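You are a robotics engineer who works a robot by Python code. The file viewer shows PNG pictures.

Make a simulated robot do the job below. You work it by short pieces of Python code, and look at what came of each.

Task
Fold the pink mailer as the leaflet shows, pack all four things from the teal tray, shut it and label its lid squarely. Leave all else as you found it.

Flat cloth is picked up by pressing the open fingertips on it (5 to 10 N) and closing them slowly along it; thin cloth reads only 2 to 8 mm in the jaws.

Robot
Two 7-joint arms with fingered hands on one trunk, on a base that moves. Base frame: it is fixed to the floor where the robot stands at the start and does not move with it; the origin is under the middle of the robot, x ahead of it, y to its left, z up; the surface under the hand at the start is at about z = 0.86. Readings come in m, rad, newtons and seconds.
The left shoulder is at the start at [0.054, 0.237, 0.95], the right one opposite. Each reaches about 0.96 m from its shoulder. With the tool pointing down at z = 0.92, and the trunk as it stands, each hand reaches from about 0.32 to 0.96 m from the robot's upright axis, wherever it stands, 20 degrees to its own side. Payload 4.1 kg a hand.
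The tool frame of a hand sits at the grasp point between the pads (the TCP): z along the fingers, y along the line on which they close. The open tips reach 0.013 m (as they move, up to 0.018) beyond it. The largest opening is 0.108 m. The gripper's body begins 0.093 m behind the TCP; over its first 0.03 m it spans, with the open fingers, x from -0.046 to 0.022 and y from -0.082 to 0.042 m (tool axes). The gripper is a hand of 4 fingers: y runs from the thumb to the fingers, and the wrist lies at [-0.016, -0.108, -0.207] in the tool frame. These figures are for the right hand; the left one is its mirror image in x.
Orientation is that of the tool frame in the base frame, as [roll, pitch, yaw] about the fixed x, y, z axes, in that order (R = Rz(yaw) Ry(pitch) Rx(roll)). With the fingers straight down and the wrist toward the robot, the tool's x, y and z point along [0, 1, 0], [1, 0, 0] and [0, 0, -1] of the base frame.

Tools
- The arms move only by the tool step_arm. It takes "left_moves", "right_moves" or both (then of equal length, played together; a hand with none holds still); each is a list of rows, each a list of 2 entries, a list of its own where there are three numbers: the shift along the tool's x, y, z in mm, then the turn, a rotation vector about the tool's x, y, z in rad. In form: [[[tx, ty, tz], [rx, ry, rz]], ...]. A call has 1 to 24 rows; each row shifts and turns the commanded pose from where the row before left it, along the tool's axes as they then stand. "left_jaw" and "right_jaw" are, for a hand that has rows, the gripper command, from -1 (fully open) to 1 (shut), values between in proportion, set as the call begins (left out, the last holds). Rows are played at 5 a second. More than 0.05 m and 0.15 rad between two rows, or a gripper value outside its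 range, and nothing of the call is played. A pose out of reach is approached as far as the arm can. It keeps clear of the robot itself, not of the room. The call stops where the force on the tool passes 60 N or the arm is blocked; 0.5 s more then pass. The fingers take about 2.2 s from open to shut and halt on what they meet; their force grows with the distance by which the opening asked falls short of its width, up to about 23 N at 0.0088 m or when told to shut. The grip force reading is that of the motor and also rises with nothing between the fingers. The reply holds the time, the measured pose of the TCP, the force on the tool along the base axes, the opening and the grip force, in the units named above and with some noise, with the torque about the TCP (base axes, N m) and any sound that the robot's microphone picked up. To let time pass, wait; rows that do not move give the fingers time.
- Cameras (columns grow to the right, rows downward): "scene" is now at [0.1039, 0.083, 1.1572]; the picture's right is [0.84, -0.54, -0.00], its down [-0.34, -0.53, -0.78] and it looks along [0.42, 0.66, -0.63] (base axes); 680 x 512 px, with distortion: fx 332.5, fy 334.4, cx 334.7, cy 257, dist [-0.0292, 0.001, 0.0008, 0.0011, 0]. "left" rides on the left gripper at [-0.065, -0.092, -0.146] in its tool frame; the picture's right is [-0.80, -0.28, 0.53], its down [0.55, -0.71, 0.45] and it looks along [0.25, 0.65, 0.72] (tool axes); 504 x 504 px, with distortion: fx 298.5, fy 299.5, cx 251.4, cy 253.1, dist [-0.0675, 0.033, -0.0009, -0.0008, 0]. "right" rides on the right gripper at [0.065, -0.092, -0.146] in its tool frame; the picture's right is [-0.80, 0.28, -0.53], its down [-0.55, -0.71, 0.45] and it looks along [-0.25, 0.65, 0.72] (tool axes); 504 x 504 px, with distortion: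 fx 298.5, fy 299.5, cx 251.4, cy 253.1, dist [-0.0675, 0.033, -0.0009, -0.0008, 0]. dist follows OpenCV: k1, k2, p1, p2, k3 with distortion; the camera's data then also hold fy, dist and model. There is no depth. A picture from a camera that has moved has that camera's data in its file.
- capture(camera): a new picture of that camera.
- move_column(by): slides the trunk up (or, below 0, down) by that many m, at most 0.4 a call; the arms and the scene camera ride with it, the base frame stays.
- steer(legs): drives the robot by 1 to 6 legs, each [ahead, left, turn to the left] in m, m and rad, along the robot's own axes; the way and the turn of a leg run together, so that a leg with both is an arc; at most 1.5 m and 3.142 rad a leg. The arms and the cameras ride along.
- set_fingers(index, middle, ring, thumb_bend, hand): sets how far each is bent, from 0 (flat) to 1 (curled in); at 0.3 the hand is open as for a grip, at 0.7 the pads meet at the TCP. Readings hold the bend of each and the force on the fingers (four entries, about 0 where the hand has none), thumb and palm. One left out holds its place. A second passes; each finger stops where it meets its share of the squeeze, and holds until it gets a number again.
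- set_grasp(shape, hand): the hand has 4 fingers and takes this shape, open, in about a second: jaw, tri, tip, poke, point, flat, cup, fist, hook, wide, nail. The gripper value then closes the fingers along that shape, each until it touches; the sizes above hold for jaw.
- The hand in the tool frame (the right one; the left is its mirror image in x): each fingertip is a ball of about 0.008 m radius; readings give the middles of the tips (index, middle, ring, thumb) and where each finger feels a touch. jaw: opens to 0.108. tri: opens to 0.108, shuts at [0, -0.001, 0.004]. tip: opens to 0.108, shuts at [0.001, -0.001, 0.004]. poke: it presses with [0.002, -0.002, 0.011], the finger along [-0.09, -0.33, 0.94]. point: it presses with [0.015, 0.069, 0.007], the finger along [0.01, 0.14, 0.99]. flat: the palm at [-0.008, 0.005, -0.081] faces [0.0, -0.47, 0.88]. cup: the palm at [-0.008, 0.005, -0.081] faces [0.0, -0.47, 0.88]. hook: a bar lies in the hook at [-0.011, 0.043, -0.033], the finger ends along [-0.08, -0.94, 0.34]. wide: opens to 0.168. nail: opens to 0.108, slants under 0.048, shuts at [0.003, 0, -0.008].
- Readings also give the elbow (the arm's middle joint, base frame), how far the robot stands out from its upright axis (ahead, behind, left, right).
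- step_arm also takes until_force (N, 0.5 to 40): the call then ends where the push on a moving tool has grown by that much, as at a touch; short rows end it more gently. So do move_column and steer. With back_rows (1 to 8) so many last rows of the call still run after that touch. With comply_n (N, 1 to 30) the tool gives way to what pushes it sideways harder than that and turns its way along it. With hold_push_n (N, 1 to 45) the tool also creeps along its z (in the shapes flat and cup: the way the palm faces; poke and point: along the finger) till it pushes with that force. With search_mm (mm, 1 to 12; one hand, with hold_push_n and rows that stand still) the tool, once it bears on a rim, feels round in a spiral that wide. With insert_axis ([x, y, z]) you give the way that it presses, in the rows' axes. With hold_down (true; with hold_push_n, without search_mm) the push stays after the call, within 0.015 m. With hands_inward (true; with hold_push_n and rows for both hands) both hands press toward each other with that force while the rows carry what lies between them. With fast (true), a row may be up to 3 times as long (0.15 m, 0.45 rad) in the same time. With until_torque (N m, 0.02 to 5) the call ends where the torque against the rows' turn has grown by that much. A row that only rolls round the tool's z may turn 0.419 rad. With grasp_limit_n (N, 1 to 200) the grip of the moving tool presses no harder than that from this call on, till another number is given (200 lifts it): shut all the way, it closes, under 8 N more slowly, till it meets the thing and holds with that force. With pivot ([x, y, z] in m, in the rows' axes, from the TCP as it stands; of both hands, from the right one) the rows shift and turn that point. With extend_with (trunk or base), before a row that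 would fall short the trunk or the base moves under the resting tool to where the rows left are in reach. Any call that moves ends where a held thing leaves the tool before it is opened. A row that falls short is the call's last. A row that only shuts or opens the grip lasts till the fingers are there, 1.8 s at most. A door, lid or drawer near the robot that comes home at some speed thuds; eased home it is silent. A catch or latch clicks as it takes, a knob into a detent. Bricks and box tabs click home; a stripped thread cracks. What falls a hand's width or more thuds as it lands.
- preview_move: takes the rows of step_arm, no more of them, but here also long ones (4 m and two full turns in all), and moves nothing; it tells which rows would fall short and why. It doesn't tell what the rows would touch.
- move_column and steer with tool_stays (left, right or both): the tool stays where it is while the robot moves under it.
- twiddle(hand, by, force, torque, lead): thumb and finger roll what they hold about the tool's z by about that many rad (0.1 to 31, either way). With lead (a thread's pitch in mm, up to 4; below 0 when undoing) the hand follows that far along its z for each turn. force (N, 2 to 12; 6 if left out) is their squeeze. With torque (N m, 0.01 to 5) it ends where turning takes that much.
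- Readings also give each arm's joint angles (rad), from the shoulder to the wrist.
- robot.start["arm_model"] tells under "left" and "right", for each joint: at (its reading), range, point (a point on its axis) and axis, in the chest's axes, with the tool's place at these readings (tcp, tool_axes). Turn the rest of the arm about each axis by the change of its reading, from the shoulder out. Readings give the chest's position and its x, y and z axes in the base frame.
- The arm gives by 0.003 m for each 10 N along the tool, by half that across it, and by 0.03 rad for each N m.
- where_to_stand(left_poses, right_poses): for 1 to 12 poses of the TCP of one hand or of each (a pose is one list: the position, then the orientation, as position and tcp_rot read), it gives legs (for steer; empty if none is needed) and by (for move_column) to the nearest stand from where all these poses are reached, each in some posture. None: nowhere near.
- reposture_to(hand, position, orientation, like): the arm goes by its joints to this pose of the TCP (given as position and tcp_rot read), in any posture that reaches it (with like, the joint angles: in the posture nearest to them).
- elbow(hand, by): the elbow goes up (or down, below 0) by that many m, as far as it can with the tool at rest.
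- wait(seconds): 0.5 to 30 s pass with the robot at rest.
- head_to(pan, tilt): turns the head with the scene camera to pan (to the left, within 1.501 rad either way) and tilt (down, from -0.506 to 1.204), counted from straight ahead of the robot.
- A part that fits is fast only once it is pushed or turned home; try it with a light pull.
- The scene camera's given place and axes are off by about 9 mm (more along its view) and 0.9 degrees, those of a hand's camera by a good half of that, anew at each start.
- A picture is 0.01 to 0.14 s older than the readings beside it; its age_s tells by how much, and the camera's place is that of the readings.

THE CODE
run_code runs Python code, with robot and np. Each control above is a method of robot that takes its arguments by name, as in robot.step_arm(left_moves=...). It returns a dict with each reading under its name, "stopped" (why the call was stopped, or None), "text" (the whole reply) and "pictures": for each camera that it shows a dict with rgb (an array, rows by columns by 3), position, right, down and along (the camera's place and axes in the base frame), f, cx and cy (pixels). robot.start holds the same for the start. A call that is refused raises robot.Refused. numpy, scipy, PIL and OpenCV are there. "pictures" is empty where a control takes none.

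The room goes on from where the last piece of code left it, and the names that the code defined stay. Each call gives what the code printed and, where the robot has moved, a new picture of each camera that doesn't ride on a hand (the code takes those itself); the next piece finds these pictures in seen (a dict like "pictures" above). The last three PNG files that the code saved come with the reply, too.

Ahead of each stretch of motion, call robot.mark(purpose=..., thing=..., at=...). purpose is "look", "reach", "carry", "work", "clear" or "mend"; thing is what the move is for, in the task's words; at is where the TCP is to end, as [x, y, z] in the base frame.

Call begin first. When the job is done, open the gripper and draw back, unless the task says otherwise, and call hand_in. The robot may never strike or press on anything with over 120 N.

Request:
begin()

```text
The code runs in /workdir/runs/start0.
time: 0.0
left_position: [0.1886, 0.5286, 1.0078]
left_tcp_rot: [-3.141, 0.002, 1.57]
left_force: [1.2, 0.8, -0.1]
left_ft_torque: [0.0, -0.01, 0.03]
left_finger_gap: 0.1076
left_grasp_force: 0.0
left_shape: jaw
left_bend: [0.3, 0.3, 0.3, 0.3]
left_finger forces: [0.1, 0.1, 0.1, 0.0, 0.0, 0.1]
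left_fingertips: [[-0.0081, 0.0606, 0.0039], [0.0101, 0.0609, 0.0037], [0.0284, 0.0621, 0.0], [0.0072, -0.061, 0.0016]]
left_joint angles: [-0.848, 1.248, 1.993, 2.304, 2.119, -1.885, 0.424]
left_elbow: [-0.1044, 0.5855, 0.9289]
right_position: [0.5619, 0.0173, 1.0813]
right_tcp_rot: [-3.14, 0.0, 1.572]
right_force: [0.0, -0.4, -1.2]
right_ft_torque: [-0.02, -0.02, -0.01]
right_finger_gap: 0.1079
right_grasp_force: 0.0
right_shape: jaw
right_bend: [0.3, 0.3, 0.3, 0.3]
right_finger forces: [0.0, 0.1, 0.0, 0.1, 0.0, 0.0]
right_fingertips: [[0.0092, 0.061, 0.0035], [-0.0099, 0.0618, 0.0038], [-0.0278, 0.0621, -0.0002], [-0.0072, -0.0605, 0.0016]]
right_joint angles: [1.899, 0.693, -0.916, 1.869, 1.449, -1.913, 1.529]
right_elbow: [0.4267, -0.3096, 1.1377]
trunk travel left (down, up): [-0.45, 0.49]
robot x, y, heading: [0.0049, 0.003, 0.005]
stands out: [0.644, 0.289, 0.668, 0.375]
chest position: [0.0018, 0.0017, 0.9436]
chest axes: [[1.0, 0.0, -0.002], [0.0, 1.0, -0.0019], [0.002, 0.0019, 1.0]]
head pan, tilt: [1.002, 0.675]
at 0 s; pictures: scene
```

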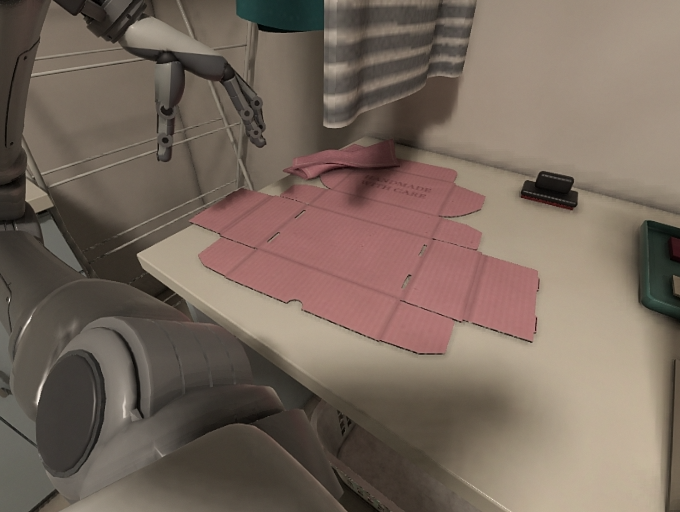

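```python
import numpy as np, cv2, json
from PIL import Image
s=robot.start
for k,v in s.items():
    if k not in('pictures','text'): print(k,v)
for k,v in s['pictures'].items():
    print(k,{a:b for a,b in v.items() if a!='rgb'})
import os; print(os.getcwd(), os.listdir('.'))
```

```text
stopped None
time 0.0
left_position [0.1886, 0.5286, 1.0078]
left_tcp_rot [-3.141, 0.002, 1.57]
left_force [1.2, 0.8, -0.1]
left_ft_torque [0.0, -0.01, 0.03]
left_finger_gap 0.1076
left_grasp_force 0.0
left_shape jaw
left_bend [0.3, 0.3, 0.3, 0.3]
left_finger forces [0.1, 0.1, 0.1, 0.0, 0.0, 0.1]
left_fingertips [[-0.0081, 0.0606, 0.0039], [0.0101, 0.0609, 0.0037], [0.0284, 0.0621, 0.0], [0.0072, -0.061, 0.0016]]
left_joint angles [-0.848, 1.248, 1.993, 2.304, 2.119, -1.885, 0.424]
left_elbow [-0.1044, 0.5855, 0.9289]
right_position [0.5619, 0.0173, 1.0813]
right_tcp_rot [-3.14, 0.0, 1.572]
right_force [0.0, -0.4, -1.2]
right_ft_torque [-0.02, -0.02, -0.01]
right_finger_gap 0.1079
right_grasp_force 0.0
right_shape jaw
right_bend [0.3, 0.3, 0.3, 0.3]
right_finger forces [0.0, 0.1, 0.0, 0.1, 0.0, 0.0]
right_fingertips [[0.0092, 0.061, 0.0035], [-0.0099, 0.0618, 0.0038], [-0.0278, 0.0621, -0.0002], [-0.0072, -0.0605, 0.0016]]
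right_joint angles [1.899, 0.693, -0.916, 1.869, 1.449, -1.913, 1.529]
right_elbow [0.4267, -0.3096, 1.1377]
trunk travel left (down, up) [-0.45, 0.49]
robot x, y, heading [0.0049, 0.003, 0.005]
stands out [0.644, 0.289, 0.668, 0.375]
chest position [0.0018, 0.0017, 0.9436]
chest axes [[1.0, 0.0, -0.002], [0.0, 1.0, -0.0019], [0.002, 0.0019, 1.0]]
head pan, tilt [1.002, 0.675]
arm_model {'left': {'at': [-0.8484, 1.24791, 1.99317, 2.30471, 2.119, -1.88513, 0.42464], 'range': [[-1.15192, 2.96706], [-0.40143, 2.56563], [-2.56563, 2.56563], [0.03491, 2.51327], [-2.86234, 2.86234], [-2.00713, 2.00713], [-3.00197, 3.00197]], 'point': [[0.0681, 0.1638, 0.0007], [0.0518, 0.2352, 0.0079], [0.0016, 0.3375, -0.0068], [-0.1068, 0.5846, -0.0119], [-0.0579, 0.5695, 0.0857], [0.0765, 0.5401, 0.2747], [0.1098, 0.5402, 0.2309]], 'axis': [[0.0006, -0.9548, -0.2974], [0.6626, 0.2231, -0.715], [0.4374, -0.8902, 0.1276], [0.8536, 0.3663, -0.3704], [-0.5031, 0.395, -0.7687], [-0.3295, -0.9099, -0.252], [-0.6043, -0.0019, 0.7968]], 'slides': [False, False, False, False, False, False, False], 'tcp': [0.1854, 0.5244, 0.068], 'tool_axes': [[0.0013, 1.0, 0.0033], [1.0, -0.0013, 0.0031], [0.0031, 0.0033, -1.0]]}, 'right': {'at': [1.89944, 0.69359, -0.91595, 1.8689, 1.4481, -1.91236, 1.52821], 'range': [[-1.15192, 2.96706], [-0.40143, 2.56563], [-2.56563, 2.56563], [0.03491, 2.51327], [-2.86234, 2.86234], [-2.00713, 2.00713], [-3.00197, 3.00197]], 'point': [[0.0681, -0.1675, 0.0001], [0.0887, -0.2326, 0.0275], [0.189, -0.2647, 0.0734], [0.4259, -0.3111, 0.194], [0.4351, -0.2118, 0.241], [0.4488, -0.0036, 0.3463], [0.482, -0.0035, 0.3024]], 'axis': [[-0.0006, -0.9559, 0.2937], [0.3246, -0.278, -0.9041], [0.8733, -0.2791, 0.3994], [-0.4787, -0.3393, 0.8098], [-0.17, 0.9407, 0.2937], [0.7963, -0.0445,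 0.6033], [0.604, 0.0019, -0.797]], 'slides': [False, False, False, False, False, False, False], 'tcp': [0.5576, 0.0131, 0.1397], 'tool_axes': [[0.0004, 1.0, 0.0026], [1.0, -0.0004, 0.0027], [0.0027, 0.0026, -1.0]]}}
scene {'position': array([0.1039, 0.083 , 1.1572]), 'right': array([ 8.428e-01, -5.382e-01, -6.000e-04]), 'down': array([-0.3382, -0.5286, -0.7786]), 'along': array([ 0.4187,  0.6564, -0.6275]), 'f': 332.5, 'cx': 334.7, 'cy': 257.0, 'fy': 334.4, 'dist': array([-0.0292,  0.001 ,  0.0008,  0.0011,  0.    ]), 'model': 'radial', 'age_s': 0.048}
right {'position': array([0.4702, 0.0835, 1.2265]), 'right': array([ 0.2854, -0.797 ,  0.5323]), 'down': array([-0.7057, -0.5506, -0.446 ]), 'along': array([ 0.6485, -0.2484, -0.7196]), 'f': 298.5, 'cx': 251.4, 'cy': 253.1, 'fy': 299.5, 'dist': array([-0.0675,  0.033 , -0.0009, -0.0008,  0.    ]), 'model': 'radial', 'age_s': 0.043}
left {'position': array([0.1003, 0.4638, 1.1541]), 'right': array([-0.285 , -0.7981, -0.5309]), 'down': array([-0.7053,  0.5496, -0.4477]), 'along': array([ 0.6491,  0.2469, -0.7196]), 'f': 298.5, 'cx': 251.4, 'cy': 253.1, 'fy': 299.5, 'dist': array([-0.0675,  0.033 , -0.0009, -0.0008,  0.    ]), 'model': 'radial', 'age_s': 0.039}
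/workdir/runs/start0 ['now.json', '.link', '.new', '.mark', '.shown', 'printed.txt', 'pics']
at 0 s; pictures: none, as the robot has not moved
```

```python
P={}
def save(name,rgb,scale=1):
    im=Image.fromarray(np.asarray(rgb).astype(np.uint8))
    if scale!=1: im=im.resize((int(im.width*scale),int(im.height*scale)),Image.LANCZOS)
    im.save(name+'.png')
def cap(cam,name=None,scale=1):
    r=robot.capture(camera=cam)
    p=r['pictures'][cam] if 'pictures' in r else r
    if name:
        P[name]=p
        if scale: save(name,p['rgb'],scale)
    return p
P['s0']=robot.start['pictures']['scene']
cap('left','l0',2); cap('right','r0',2)
robot.mark(purpose='look',thing='table with tray and leaflet',at=[0.5619,0.0173,1.0813])
r=robot.head_to(pan=0.2,tilt=0.7)
cap('scene','s1',2)
```

```text
at 2 s; pictures: scene, l0.png, r0.png, s1.png
```

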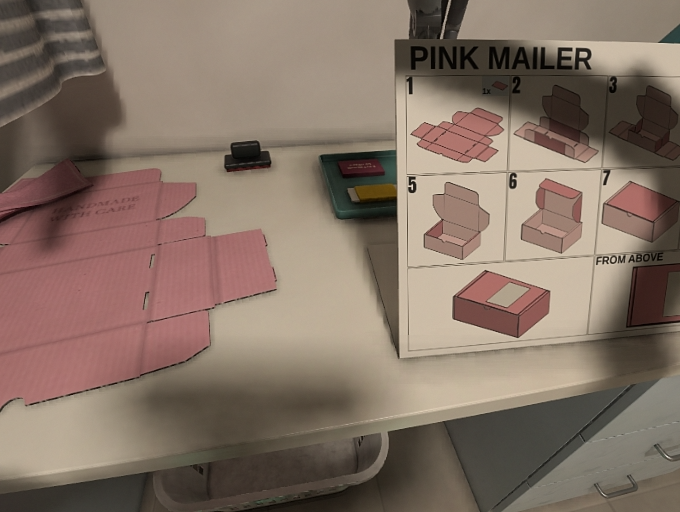

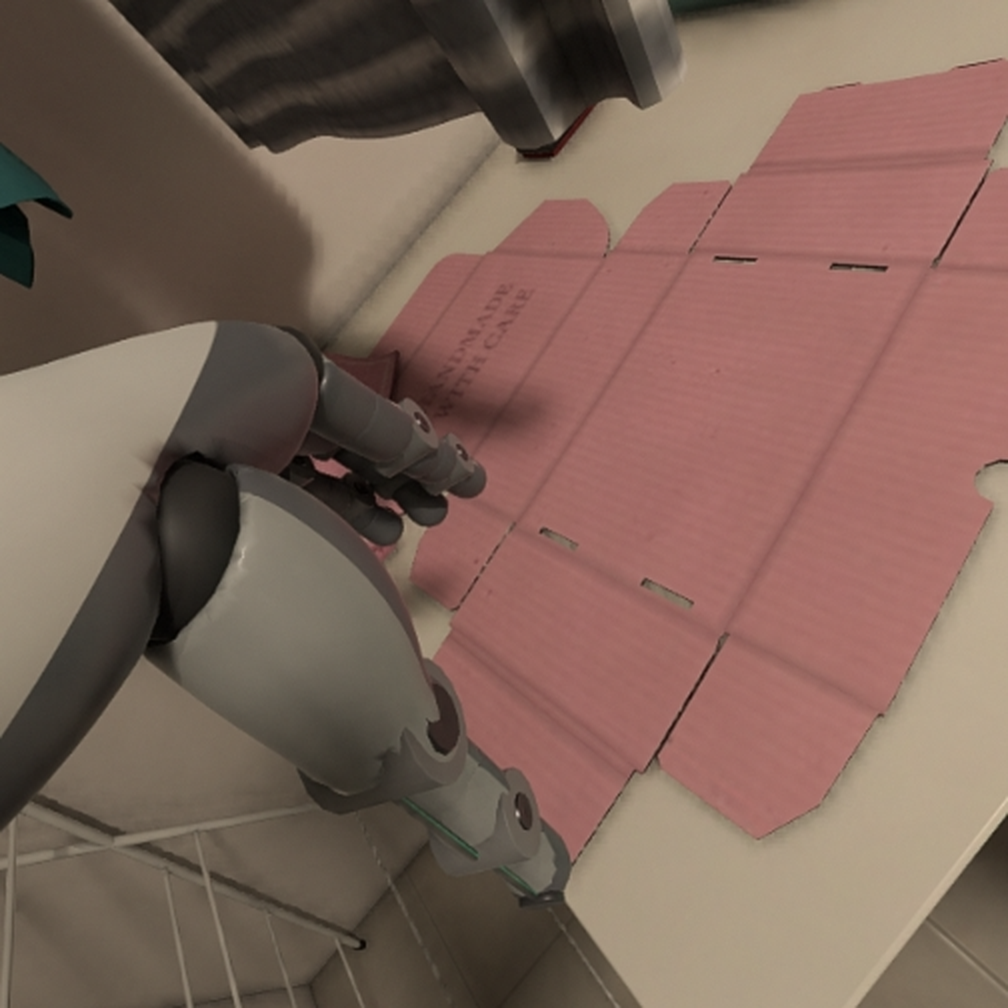

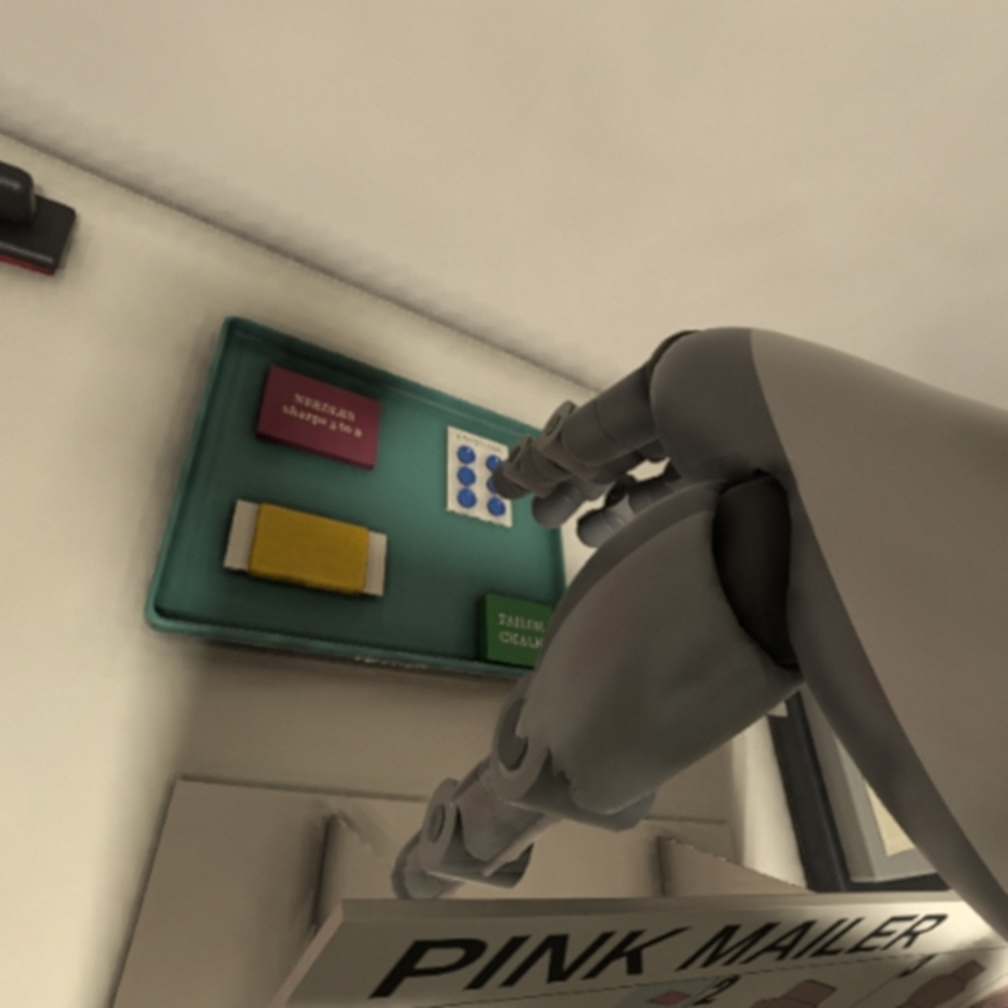

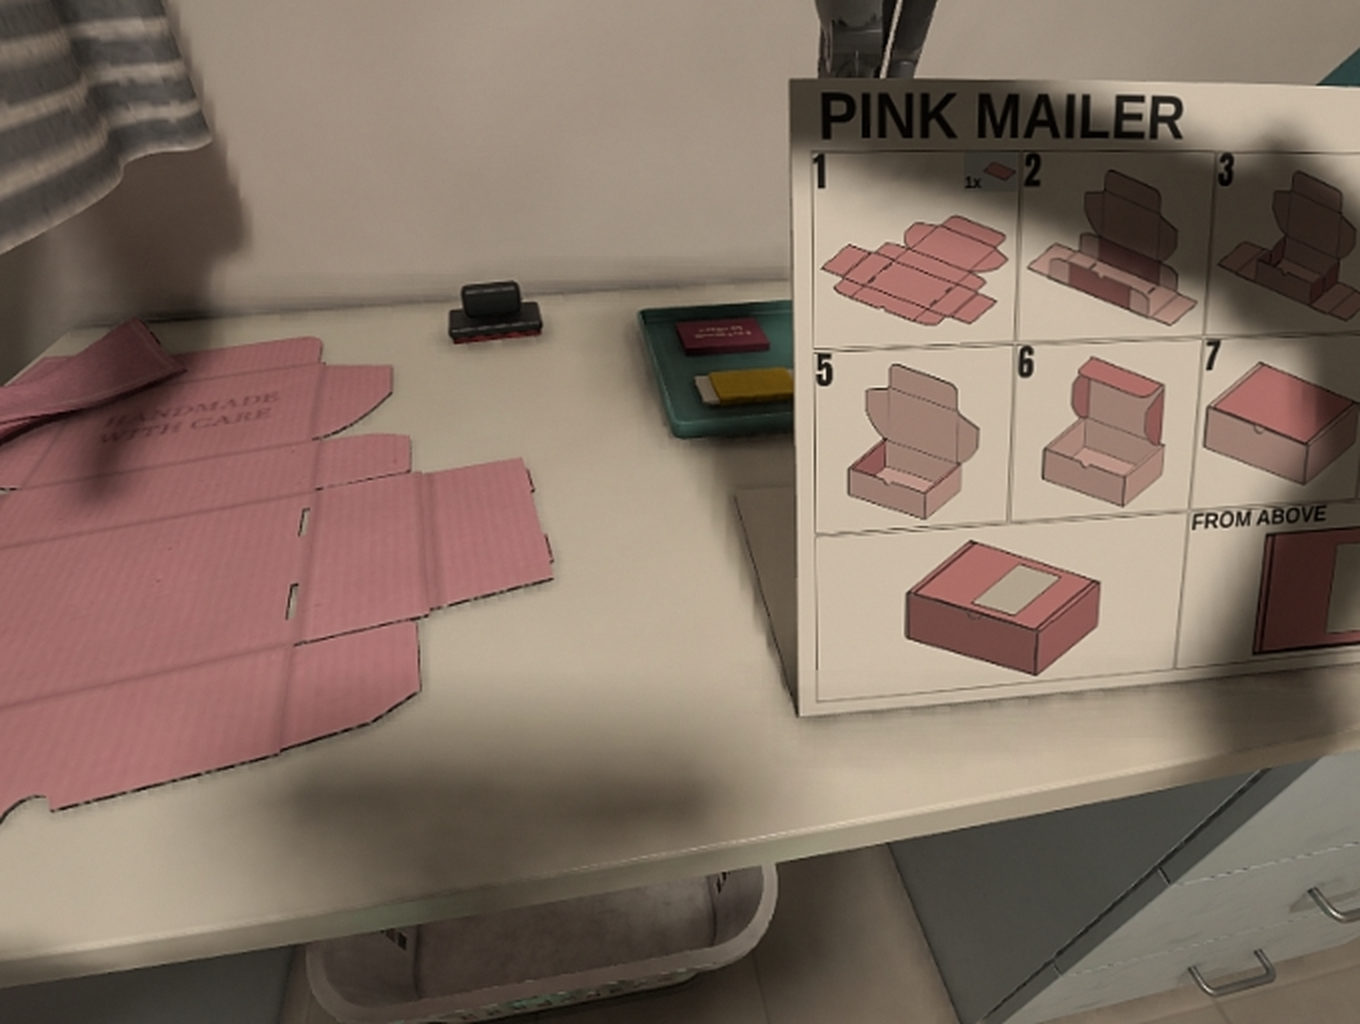

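```python
r=robot.head_to(pan=-0.4,tilt=0.55)
p=cap('scene','s2',2)
print({a:b for a,b in p.items() if a!='rgb'})
```

```text
{'position': array([ 0.1451, -0.0368,  1.1696]), 'right': array([-0.388 , -0.9217,  0.0025]), 'down': array([-0.4844,  0.2016, -0.8513]), 'along': array([ 0.7842, -0.3315, -0.5246]), 'f': 332.5, 'cx': 334.7, 'cy': 257.0, 'fy': 334.4, 'dist': array([-0.0292,  0.001 ,  0.0008,  0.0011,  0.    ]), 'model': 'radial', 'age_s': 0.024}
at 3 s; pictures: scene, s2.png
```

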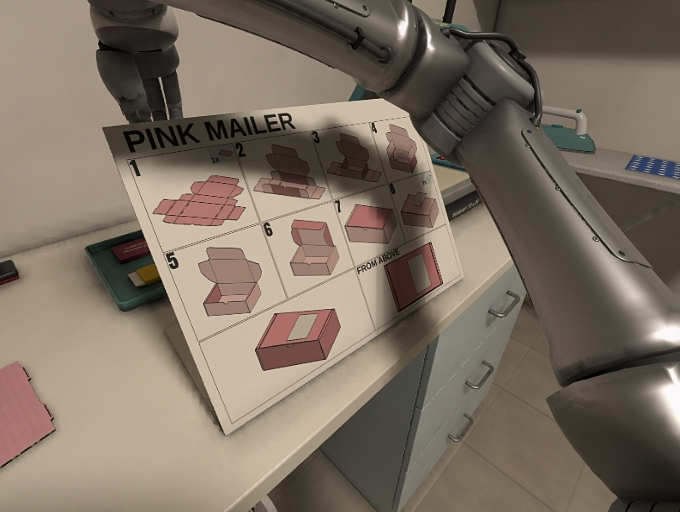

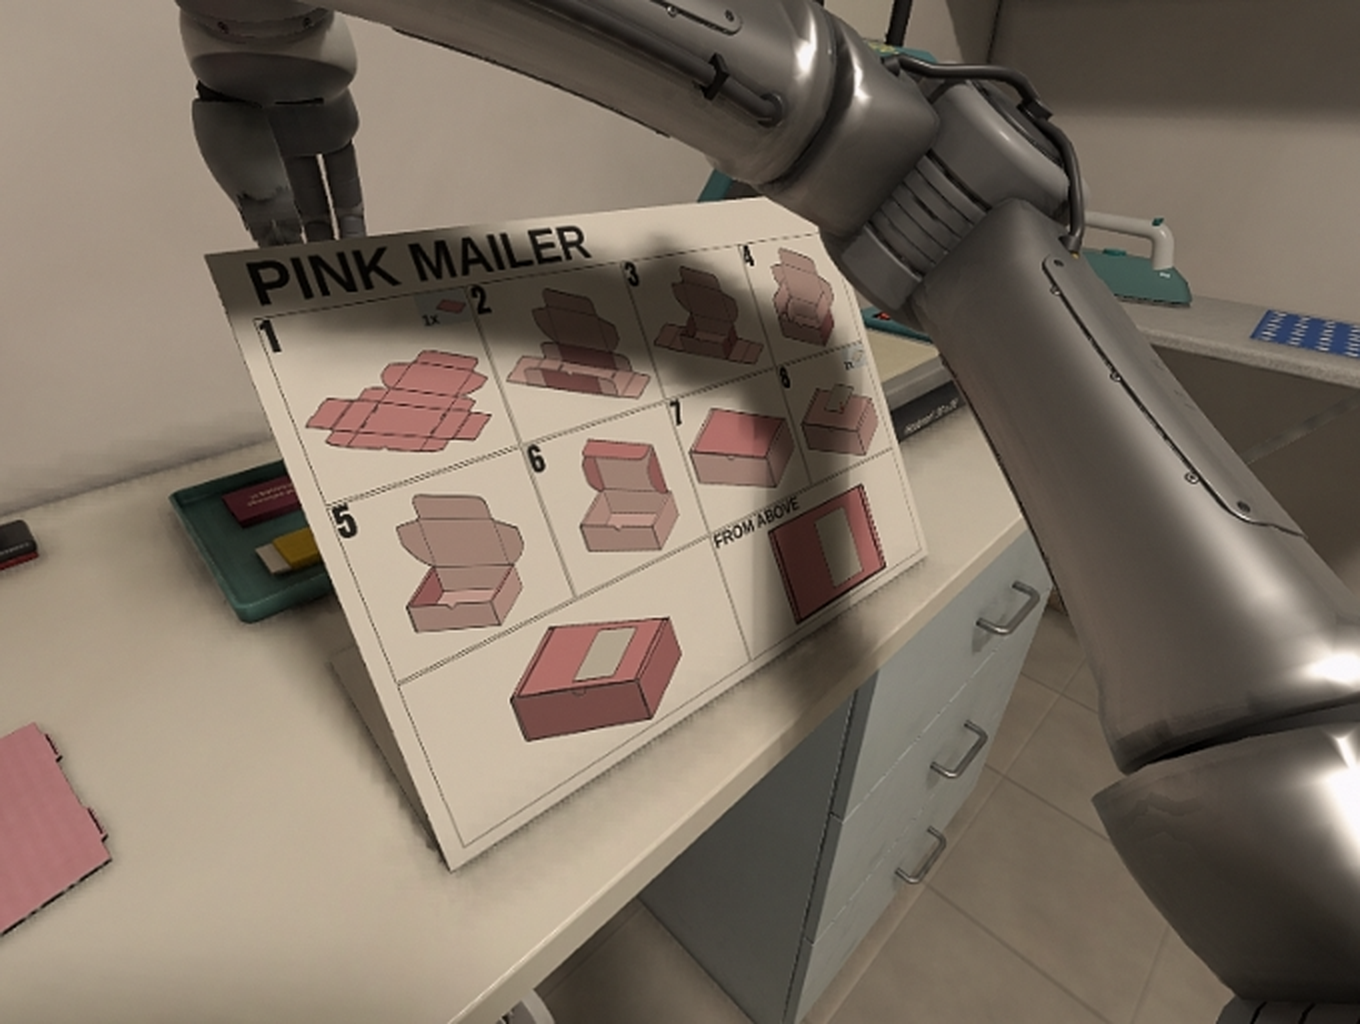

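```python
def K_of(p): return np.array([[p['f'],0,p['cx']],[0,p['fy'],p['cy']],[0,0,1.]])
def R_of(p):
    R=np.array([p['right'],p['down'],p['along']],float)
    U,_,Vt=np.linalg.svd(R); return U@Vt
def ray(p,uv):
    uv=np.array(uv,float).reshape(-1,1,2)
    n=cv2.undistortPointsIter(uv,K_of(p),np.array(p['dist'],float),None,None,(3,50,1e-9)).reshape(-1,2)
    d=np.c_[n,np.ones(len(n))]@R_of(p)
    return d/np.linalg.norm(d,axis=1)[:,None]
def onz(p,uv,z):
    d=ray(p,uv); o=np.array(p['position']); t=(z-o[2])/d[:,2]
    return o+d*t[:,None]
def proj(p,X):
    X=np.array(X,float).reshape(-1,3); c=(X-np.array(p['position']))@R_of(p).T
    x=c[:,0]/c[:,2]; y=c[:,1]/c[:,2]; k1,k2,p1,p2,k3=p['dist']; r2=x*x+y*y
    g=1+k1*r2+k2*r2*r2+k3*r2**3
    xd=x*g+2*p1*x*y+p2*(r2+2*x*x); yd=y*g+p1*(r2+2*y*y)+2*p2*x*y
    uv=np.c_[p['f']*xd+p['cx'],p['fy']*yd+p['cy']]
    uv[(c[:,2]<=0.01)|(r2>4)]=-1e4
    return uv
def tri(obs):
    A=np.zeros((3,3));b=np.zeros(3)
    for p,uv in obs:
        d=ray(p,uv)[0];M=np.eye(3)-np.outer(d,d);A+=M;b+=M@np.array(p['position'])
    X=np.linalg.solve(A,b)
    return X,[np.round(proj(p,X)[0]-np.array(uv),1) for p,uv in obs]
def capavg(cam,name,n=6):
    ps=[cap(cam) for i in range(n)]
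    p=dict(ps[-1]); p['rgb']=np.mean([q['rgb'].astype(float) for q in ps],0)
    for k in('position','right','down','along'): p[k]=np.mean([q[k] for q in ps],0)
    P[name]=p; return p
p=capavg('scene','s2')
src=np.array([[205,254],[790,196],[927,555],[455,870]],float)/2
def und(p,uv): return cv2.undistortPoints(np.array(uv,float).reshape(-1,1,2),K_of(p),np.array(p['dist']),P=K_of(p)).reshape(-1,2)
im=cv2.undistort(p['rgb'].astype(np.float32),K_of(p),np.array(p['dist']))
H=cv2.getPerspectiveTransform(und(p,src).astype(np.float32),np.float32([[0,0],[1500,0],[1500,1060],[0,1060]]))
w=cv2.warpPerspective(im,H,(1560,1100),flags=cv2.INTER_CUBIC)
g=cv2.cvtColor(w,cv2.COLOR_RGB2GRAY); bg=cv2.GaussianBlur(cv2.dilate(g,np.ones((41,41))),(0,0),20)
save('leaf',np.clip(w/bg[...,None]*210,0,255))
```

```text
at 3 s; pictures: leaf.png
```

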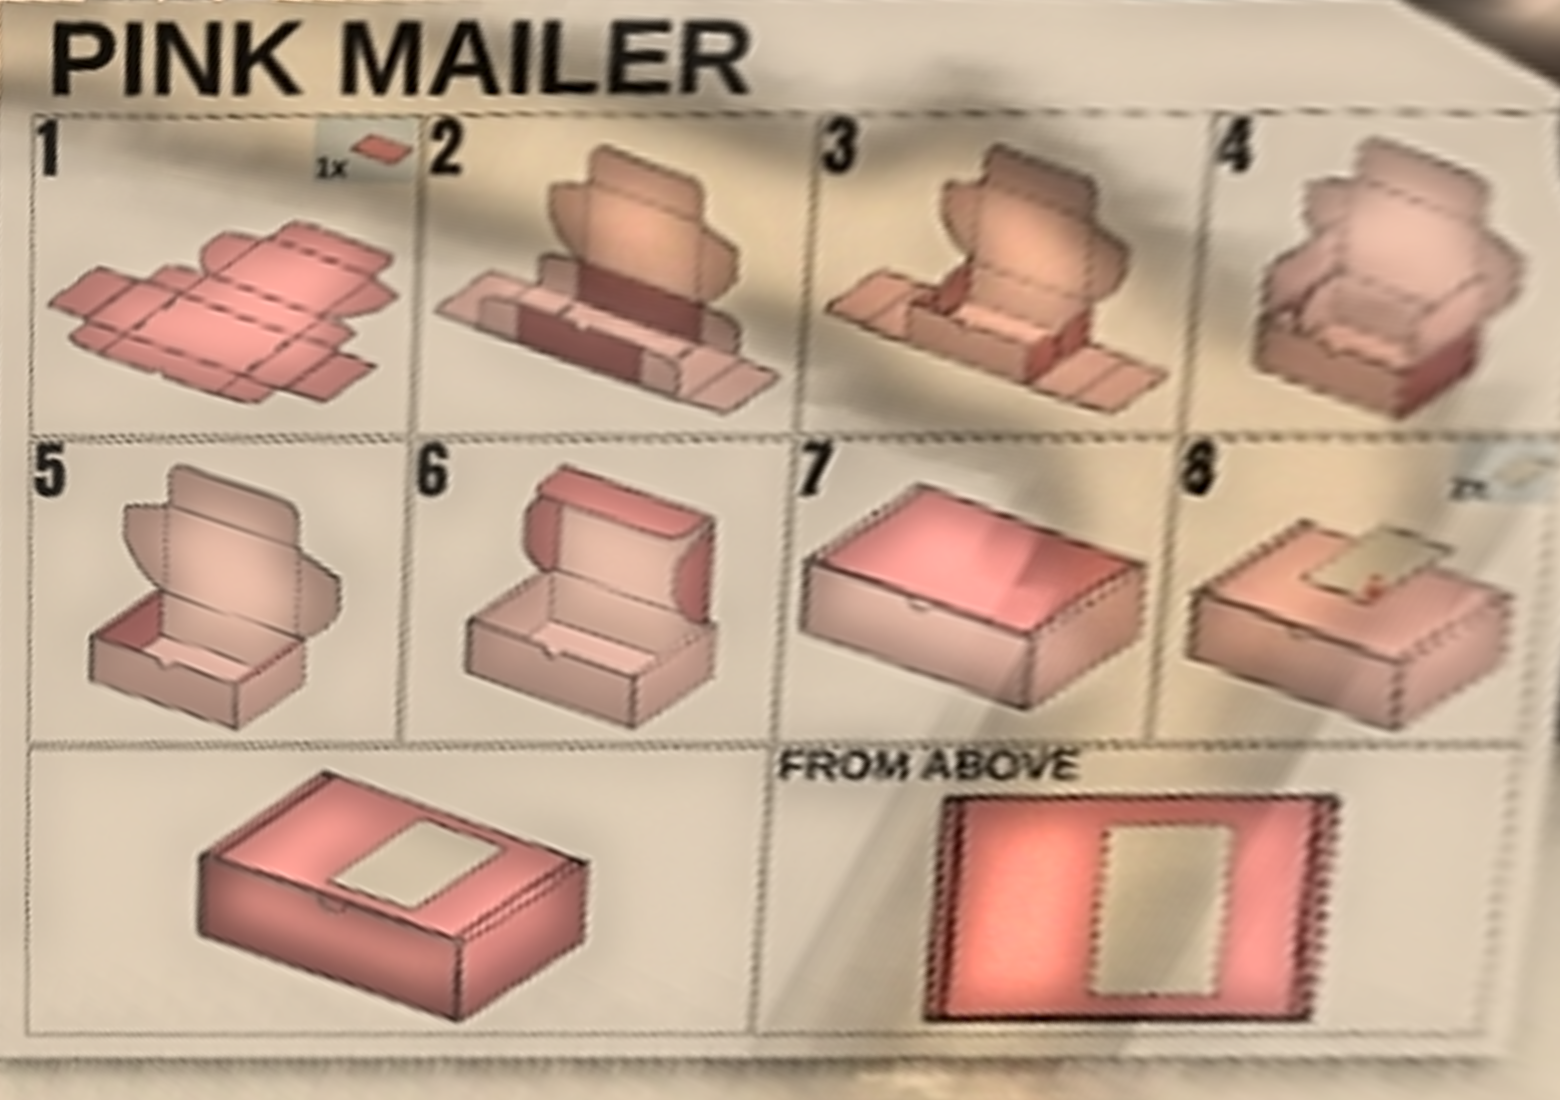

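```python
r=robot.head_to(pan=0.75,tilt=0.15)
p=capavg('scene','s3'); save('s3',p['rgb'],2)
r=robot.head_to(pan=0.8,tilt=0.65)
p=capavg('scene','s4'); save('s4',p['rgb'],2)
capavg('left','l0'); capavg('right','r0')
```

```text
at 6 s; pictures: scene, s3.png, s4.png
```

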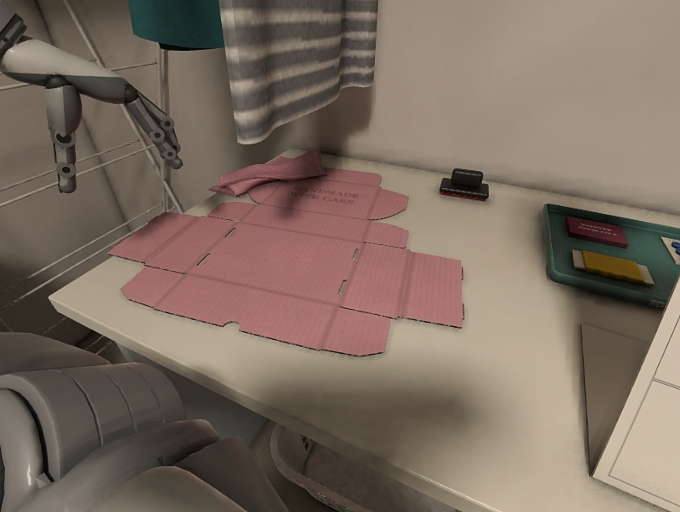

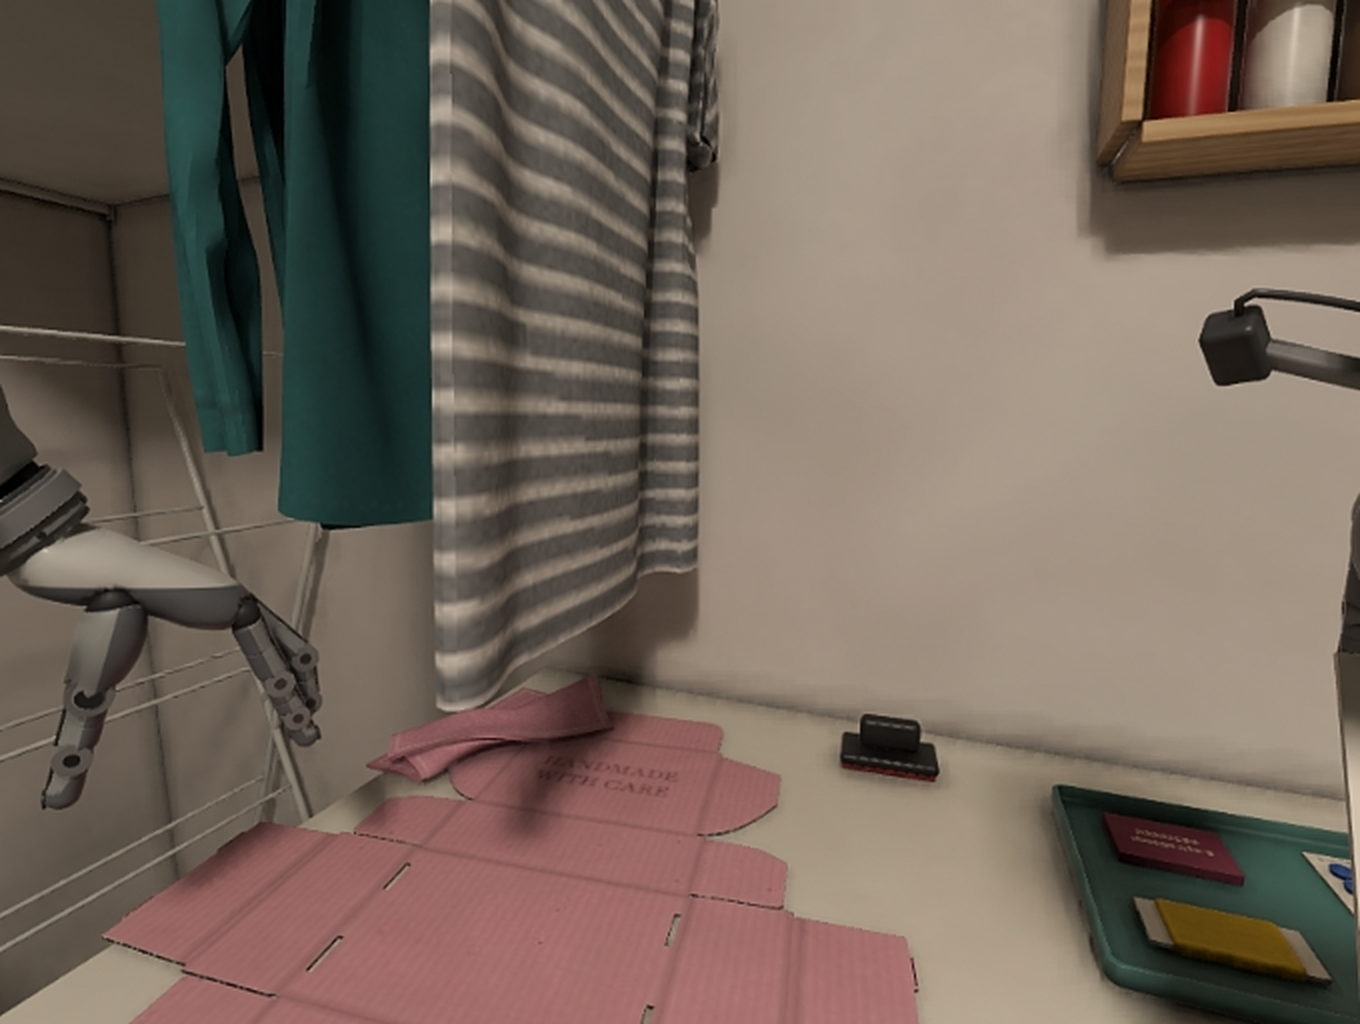

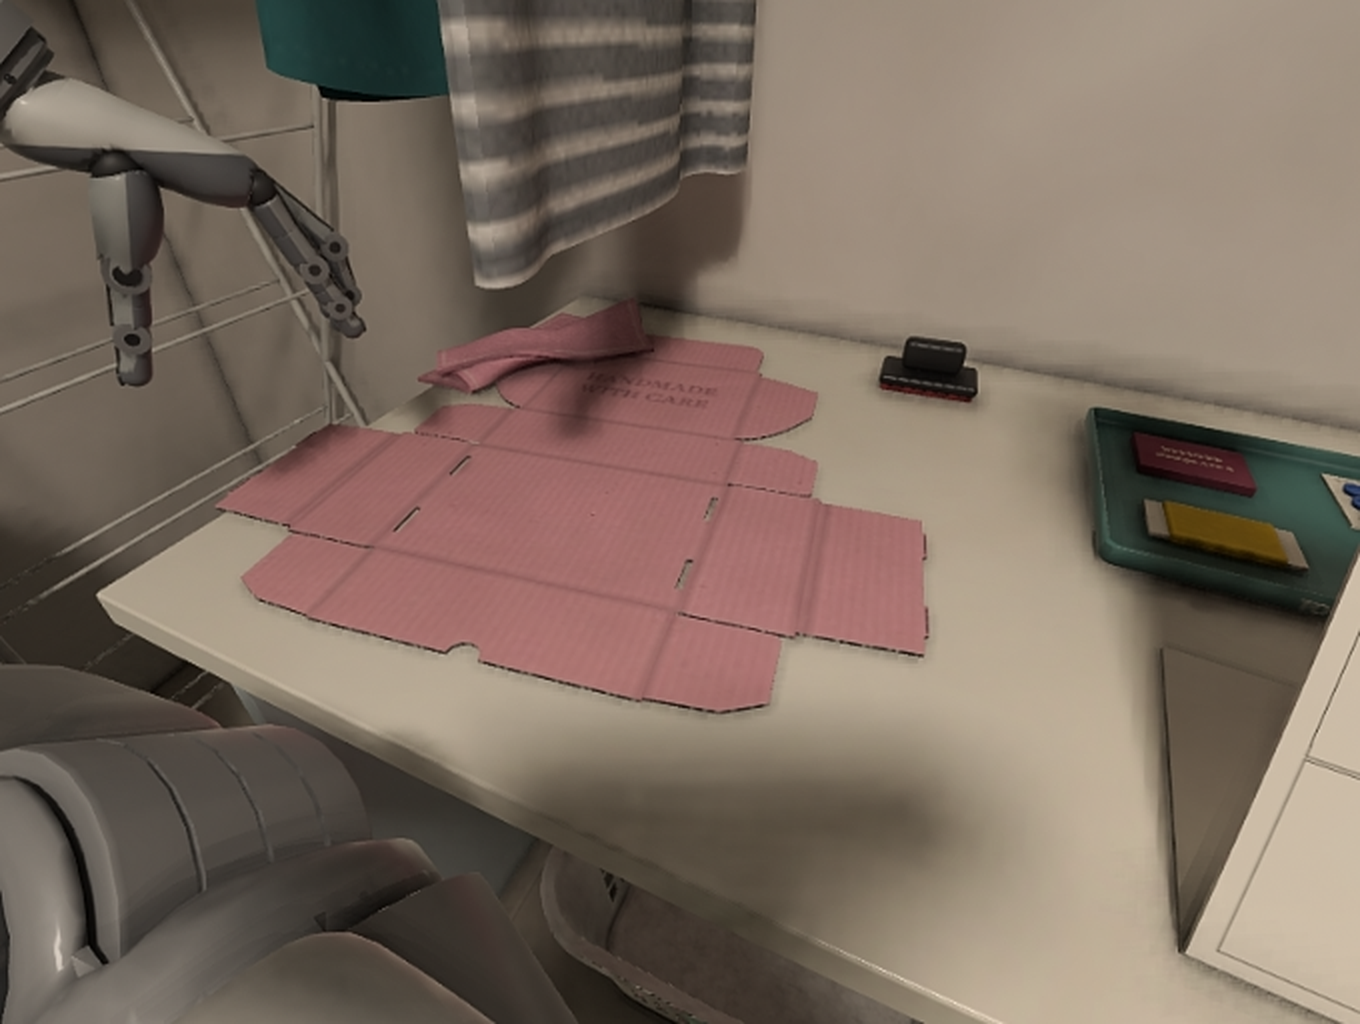

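```python
print(tri([(P['s4'],(711/2,509/2)),(P['l0'],(735/2,260/2))]))
print(tri([(P['s4'],(684/2,574/2)),(P['l0'],(858/2,268/2))]))
print(tri([(P['s4'],(460/2,465/2)),(P['l0'],(558/2,539/2))]))
print(tri([(P['s4'],(407/2,519/2)),(P['l0'],(667/2,593/2))]))
print(tri([(P['s4'],(243/2,578/2)),(P['l0'],(759/2,838/2))]))
def topview(p,z,xr,yr,res=1000,grid=0.05,name=None,gain=1):
    # image: up = +x, left = +y
    xs=np.arange(xr[1],xr[0],-1/res); ys=np.arange(yr[1],yr[0],-1/res)
    X,Y=np.meshgrid(xs,ys,indexing='ij')
    uv=proj(p,np.c_[X.ravel(),Y.ravel(),np.full(X.size,z)]).astype(np.float32)
    im=cv2.remap(np.asarray(p['rgb'],np.float32),uv[:,0].reshape(X.shape),uv[:,1].reshape(X.shape),cv2.INTER_CUBIC)
    im=np.clip(im*gain,0,255).astype(np.uint8).copy()
    if grid:
        ov=im.copy()
        for x in np.arange(np.ceil(xr[0]/grid)*grid,xr[1],grid):
            r=int(round((xr[1]-x)*res)); cv2.line(ov,(0,r),(im.shape[1],r),(0,255,255),1); cv2.putText(im,'%.2f'%x,(0,r-2),0,0.45,(255,255,0),1);cv2.putText(ov,'%.2f'%x,(0,r-2),0,0.45,(255,255,0),1)
        for y in np.arange(np.ceil(yr[0]/grid)*grid,yr[1],grid):
            c=int(round((yr[1]-y)*res)); cv2.line(ov,(c,0),(c,im.shape[0]),(0,255,255),1); cv2.putText(im,'%.2f'%y,(c+2,12),0,0.45,(255,255,0),1);cv2.putText(ov,'%.2f'%y,(c+2,12),0,0.45,(255,255,0),1)
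        im=cv2.addWeighted(im,0.7,ov,0.3,0)
    if name: save(name,im)
    return im
topview(P['s4'],0.86,(0.1,0.9),(-0.1,0.85),1400,name='t1',gain=1.3);
topview(P['l0'],0.86,(0.1,0.9),(-0.1,0.85),1400,name='t2',gain=1.3);
```

```text
(array([0.4307967 , 0.34364132, 0.85518981]), [array([ 0.8, -1.5]), array([1.2, 1.5])])
(array([0.36054243, 0.3037323 , 0.85759068]), [array([ 0.6, -1.1]), array([0.9, 1.1])])
(array([0.32540029, 0.54186826, 0.84816339]), [array([-0.,  0.]), array([-0., -0.])])
(array([0.25387792, 0.49819027, 0.85092947]), [array([-0.7,  0.7]), array([-0.8, -1.2])])
(array([0.13621203, 0.51578219, 0.85131826]), [array([-4.1,  2.3]), array([-3.7, -6.6])])
at 6 s; pictures: t1.png, t2.png
```

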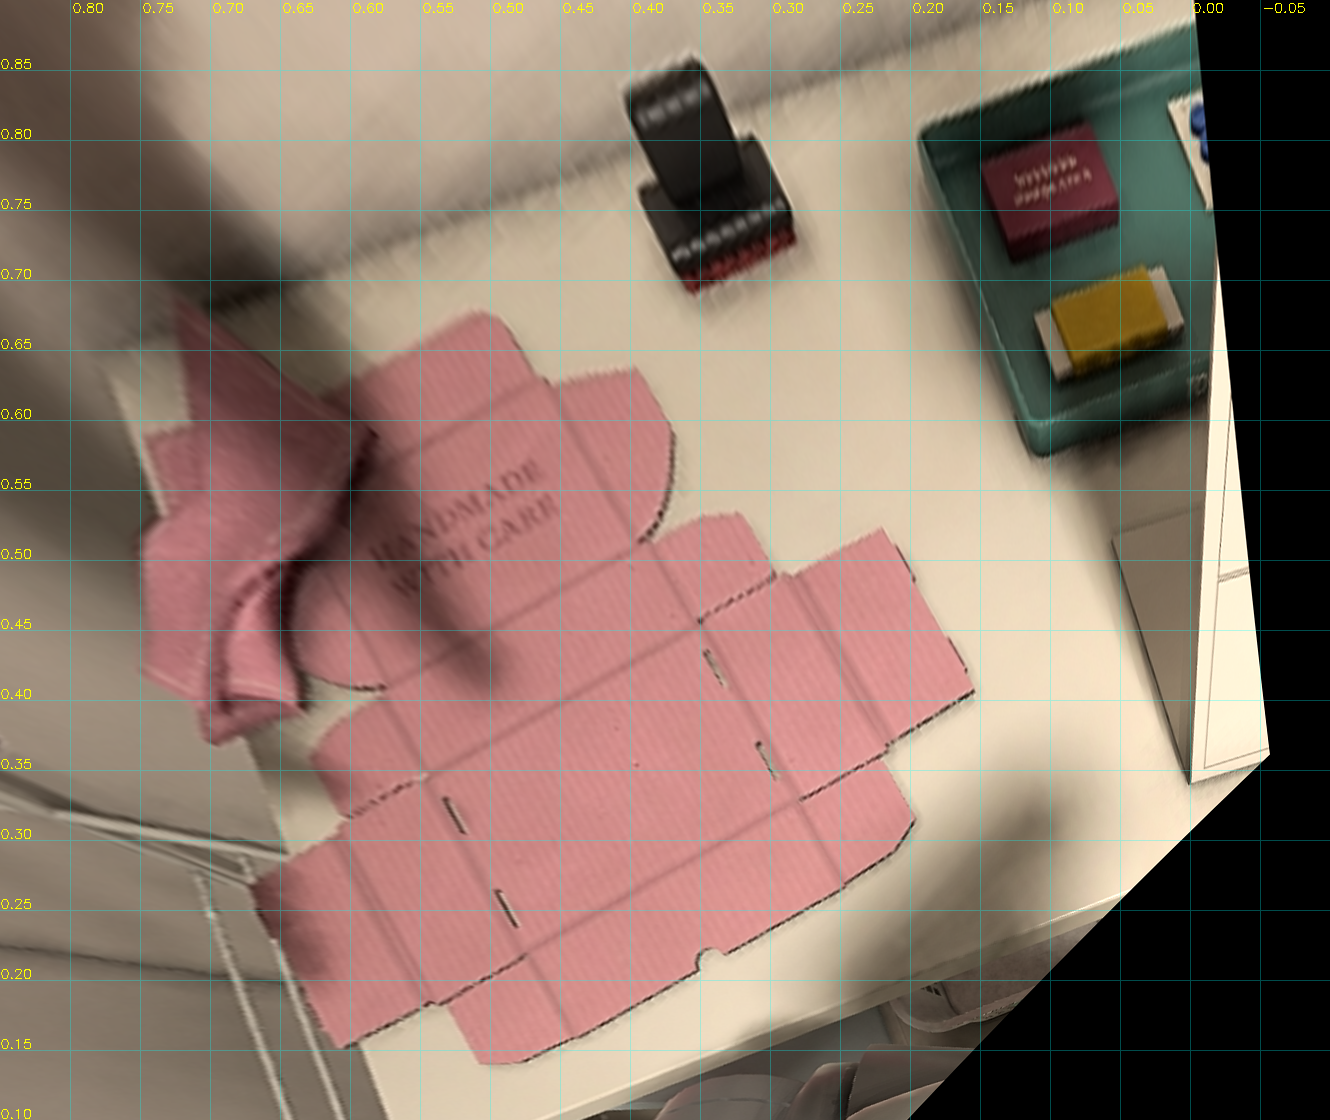

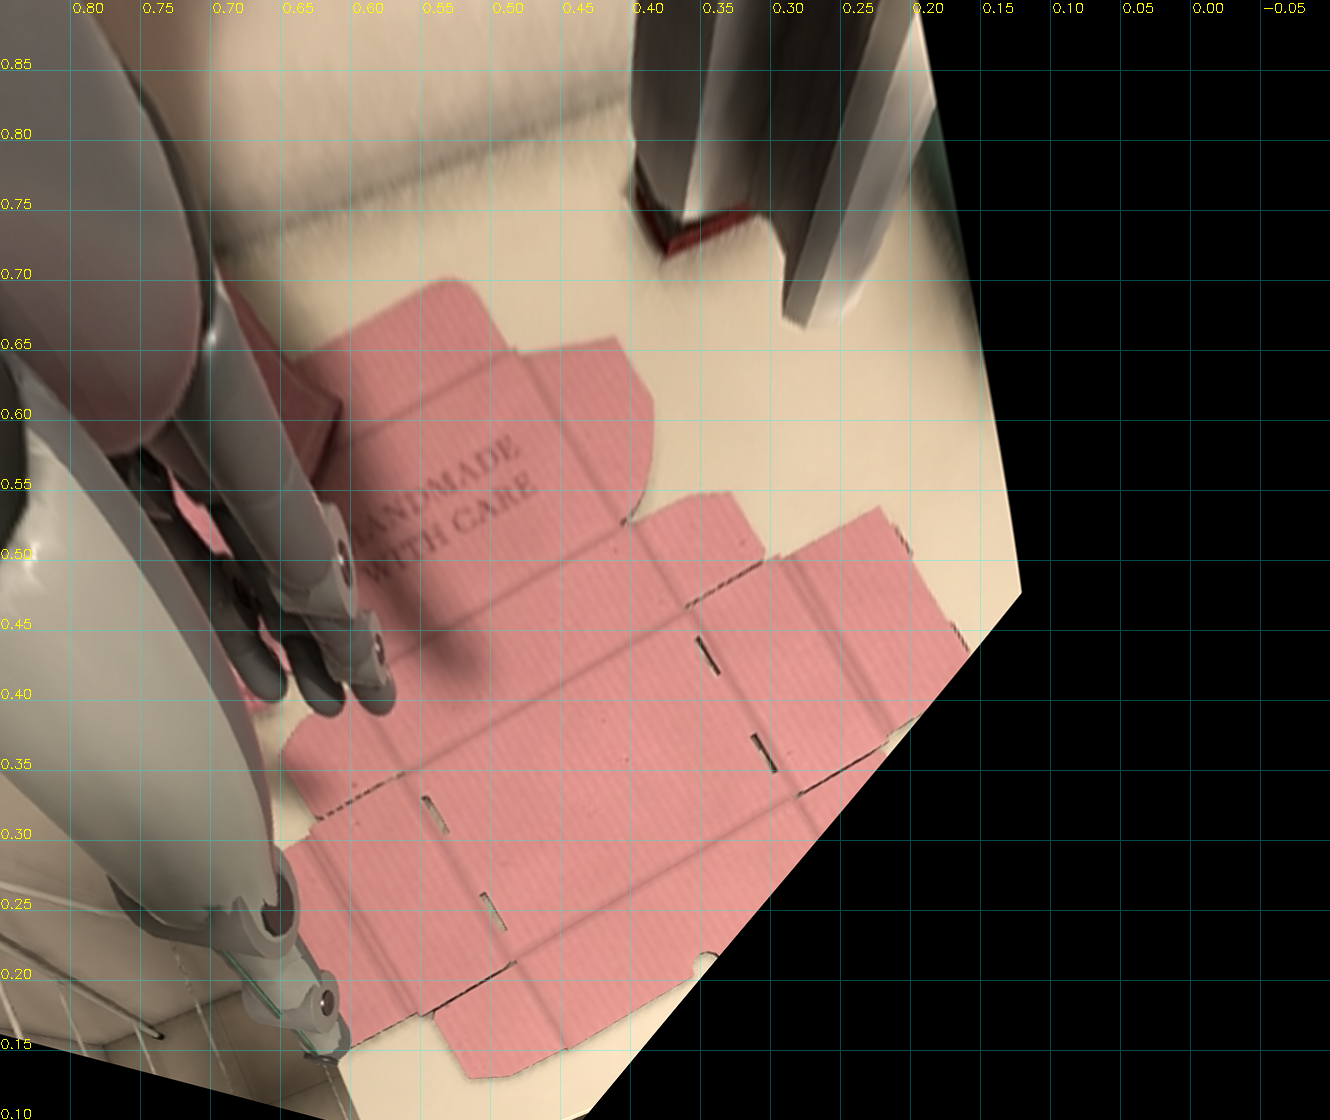

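```python
def crop(p,box,scale,name,gain=1.3):
    a=np.clip(np.asarray(p['rgb'],float)*gain,0,255).astype(np.uint8)
    x0,y0,x1,y1=box
    im=Image.fromarray(a[y0:y1,x0:x1]).resize(((x1-x0)*scale,(y1-y0)*scale),Image.BICUBIC)
    im=np.array(im)
    st=10 if (x1-x0)<=130 else 20
    for x in range((x0+st-1)//st*st,x1,st):
        c=int((x-x0+0.5)*scale); cv2.line(im,(c,0),(c,8),(255,255,0),1); cv2.putText(im,str(x),(c-12,20),0,0.4,(255,255,0),1)
    for y in range((y0+st-1)//st*st,y1,st):
        c=int((y-y0+0.5)*scale); cv2.line(im,(0,c),(8,c),(255,255,0),1); cv2.putText(im,str(y),(10,c+4),0,0.4,(255,255,0),1)
    if name: save(name,im)
    return im
print('shirt near', tri([(P['s4'],(484/2,288/2)),(P['l0'],(655/2,105/2))]))
print('shirt near', tri([(P['s4'],(484/2,288/2)),(P['s0'],(328,127)),(P['s3'],(450/2,709/2))]))
print('shirt far', tri([(P['s4'],(747/2,172/2)),(P['l0'],(250/2,148/2)),(P['s1'],(212/2,143/2))]))
print('teal', tri([(P['s4'],(267/2,72/2)),(P['s0'],(237,15)),(P['s3'],(280/2,516/2))]))
crop(P['s4'],(190,130,350,220),8,'c1',1.6)
crop(P['s4'],(300,230,480,370),7,'c2')
crop(P['r0'],(200,170,400,370),5,'c3')
```

```text
shirt near (array([0.30001652, 0.39871261, 1.04492838]), [array([ 1. , -4.4]), array([4.1, 6.4])])
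shirt near (array([0.33166407, 0.4586566 , 1.0189317 ]), [array([ 0.7, -0.3]), array([-1.1, -0.3]), array([0.3, 0.5])])
shirt far (array([0.75815394, 0.60310368, 1.02400774]), [array([-0. , -4.1]), array([5.5, 5.4]), array([-0.2, -2.3])])
teal (array([0.2896465 , 0.6269334 , 1.13361751]), [array([ 0.3, -0.7]), array([-0.8,  0.2]), array([0.4, 0.3])])
at 6 s; pictures: c1.png, c2.png, c3.png
```

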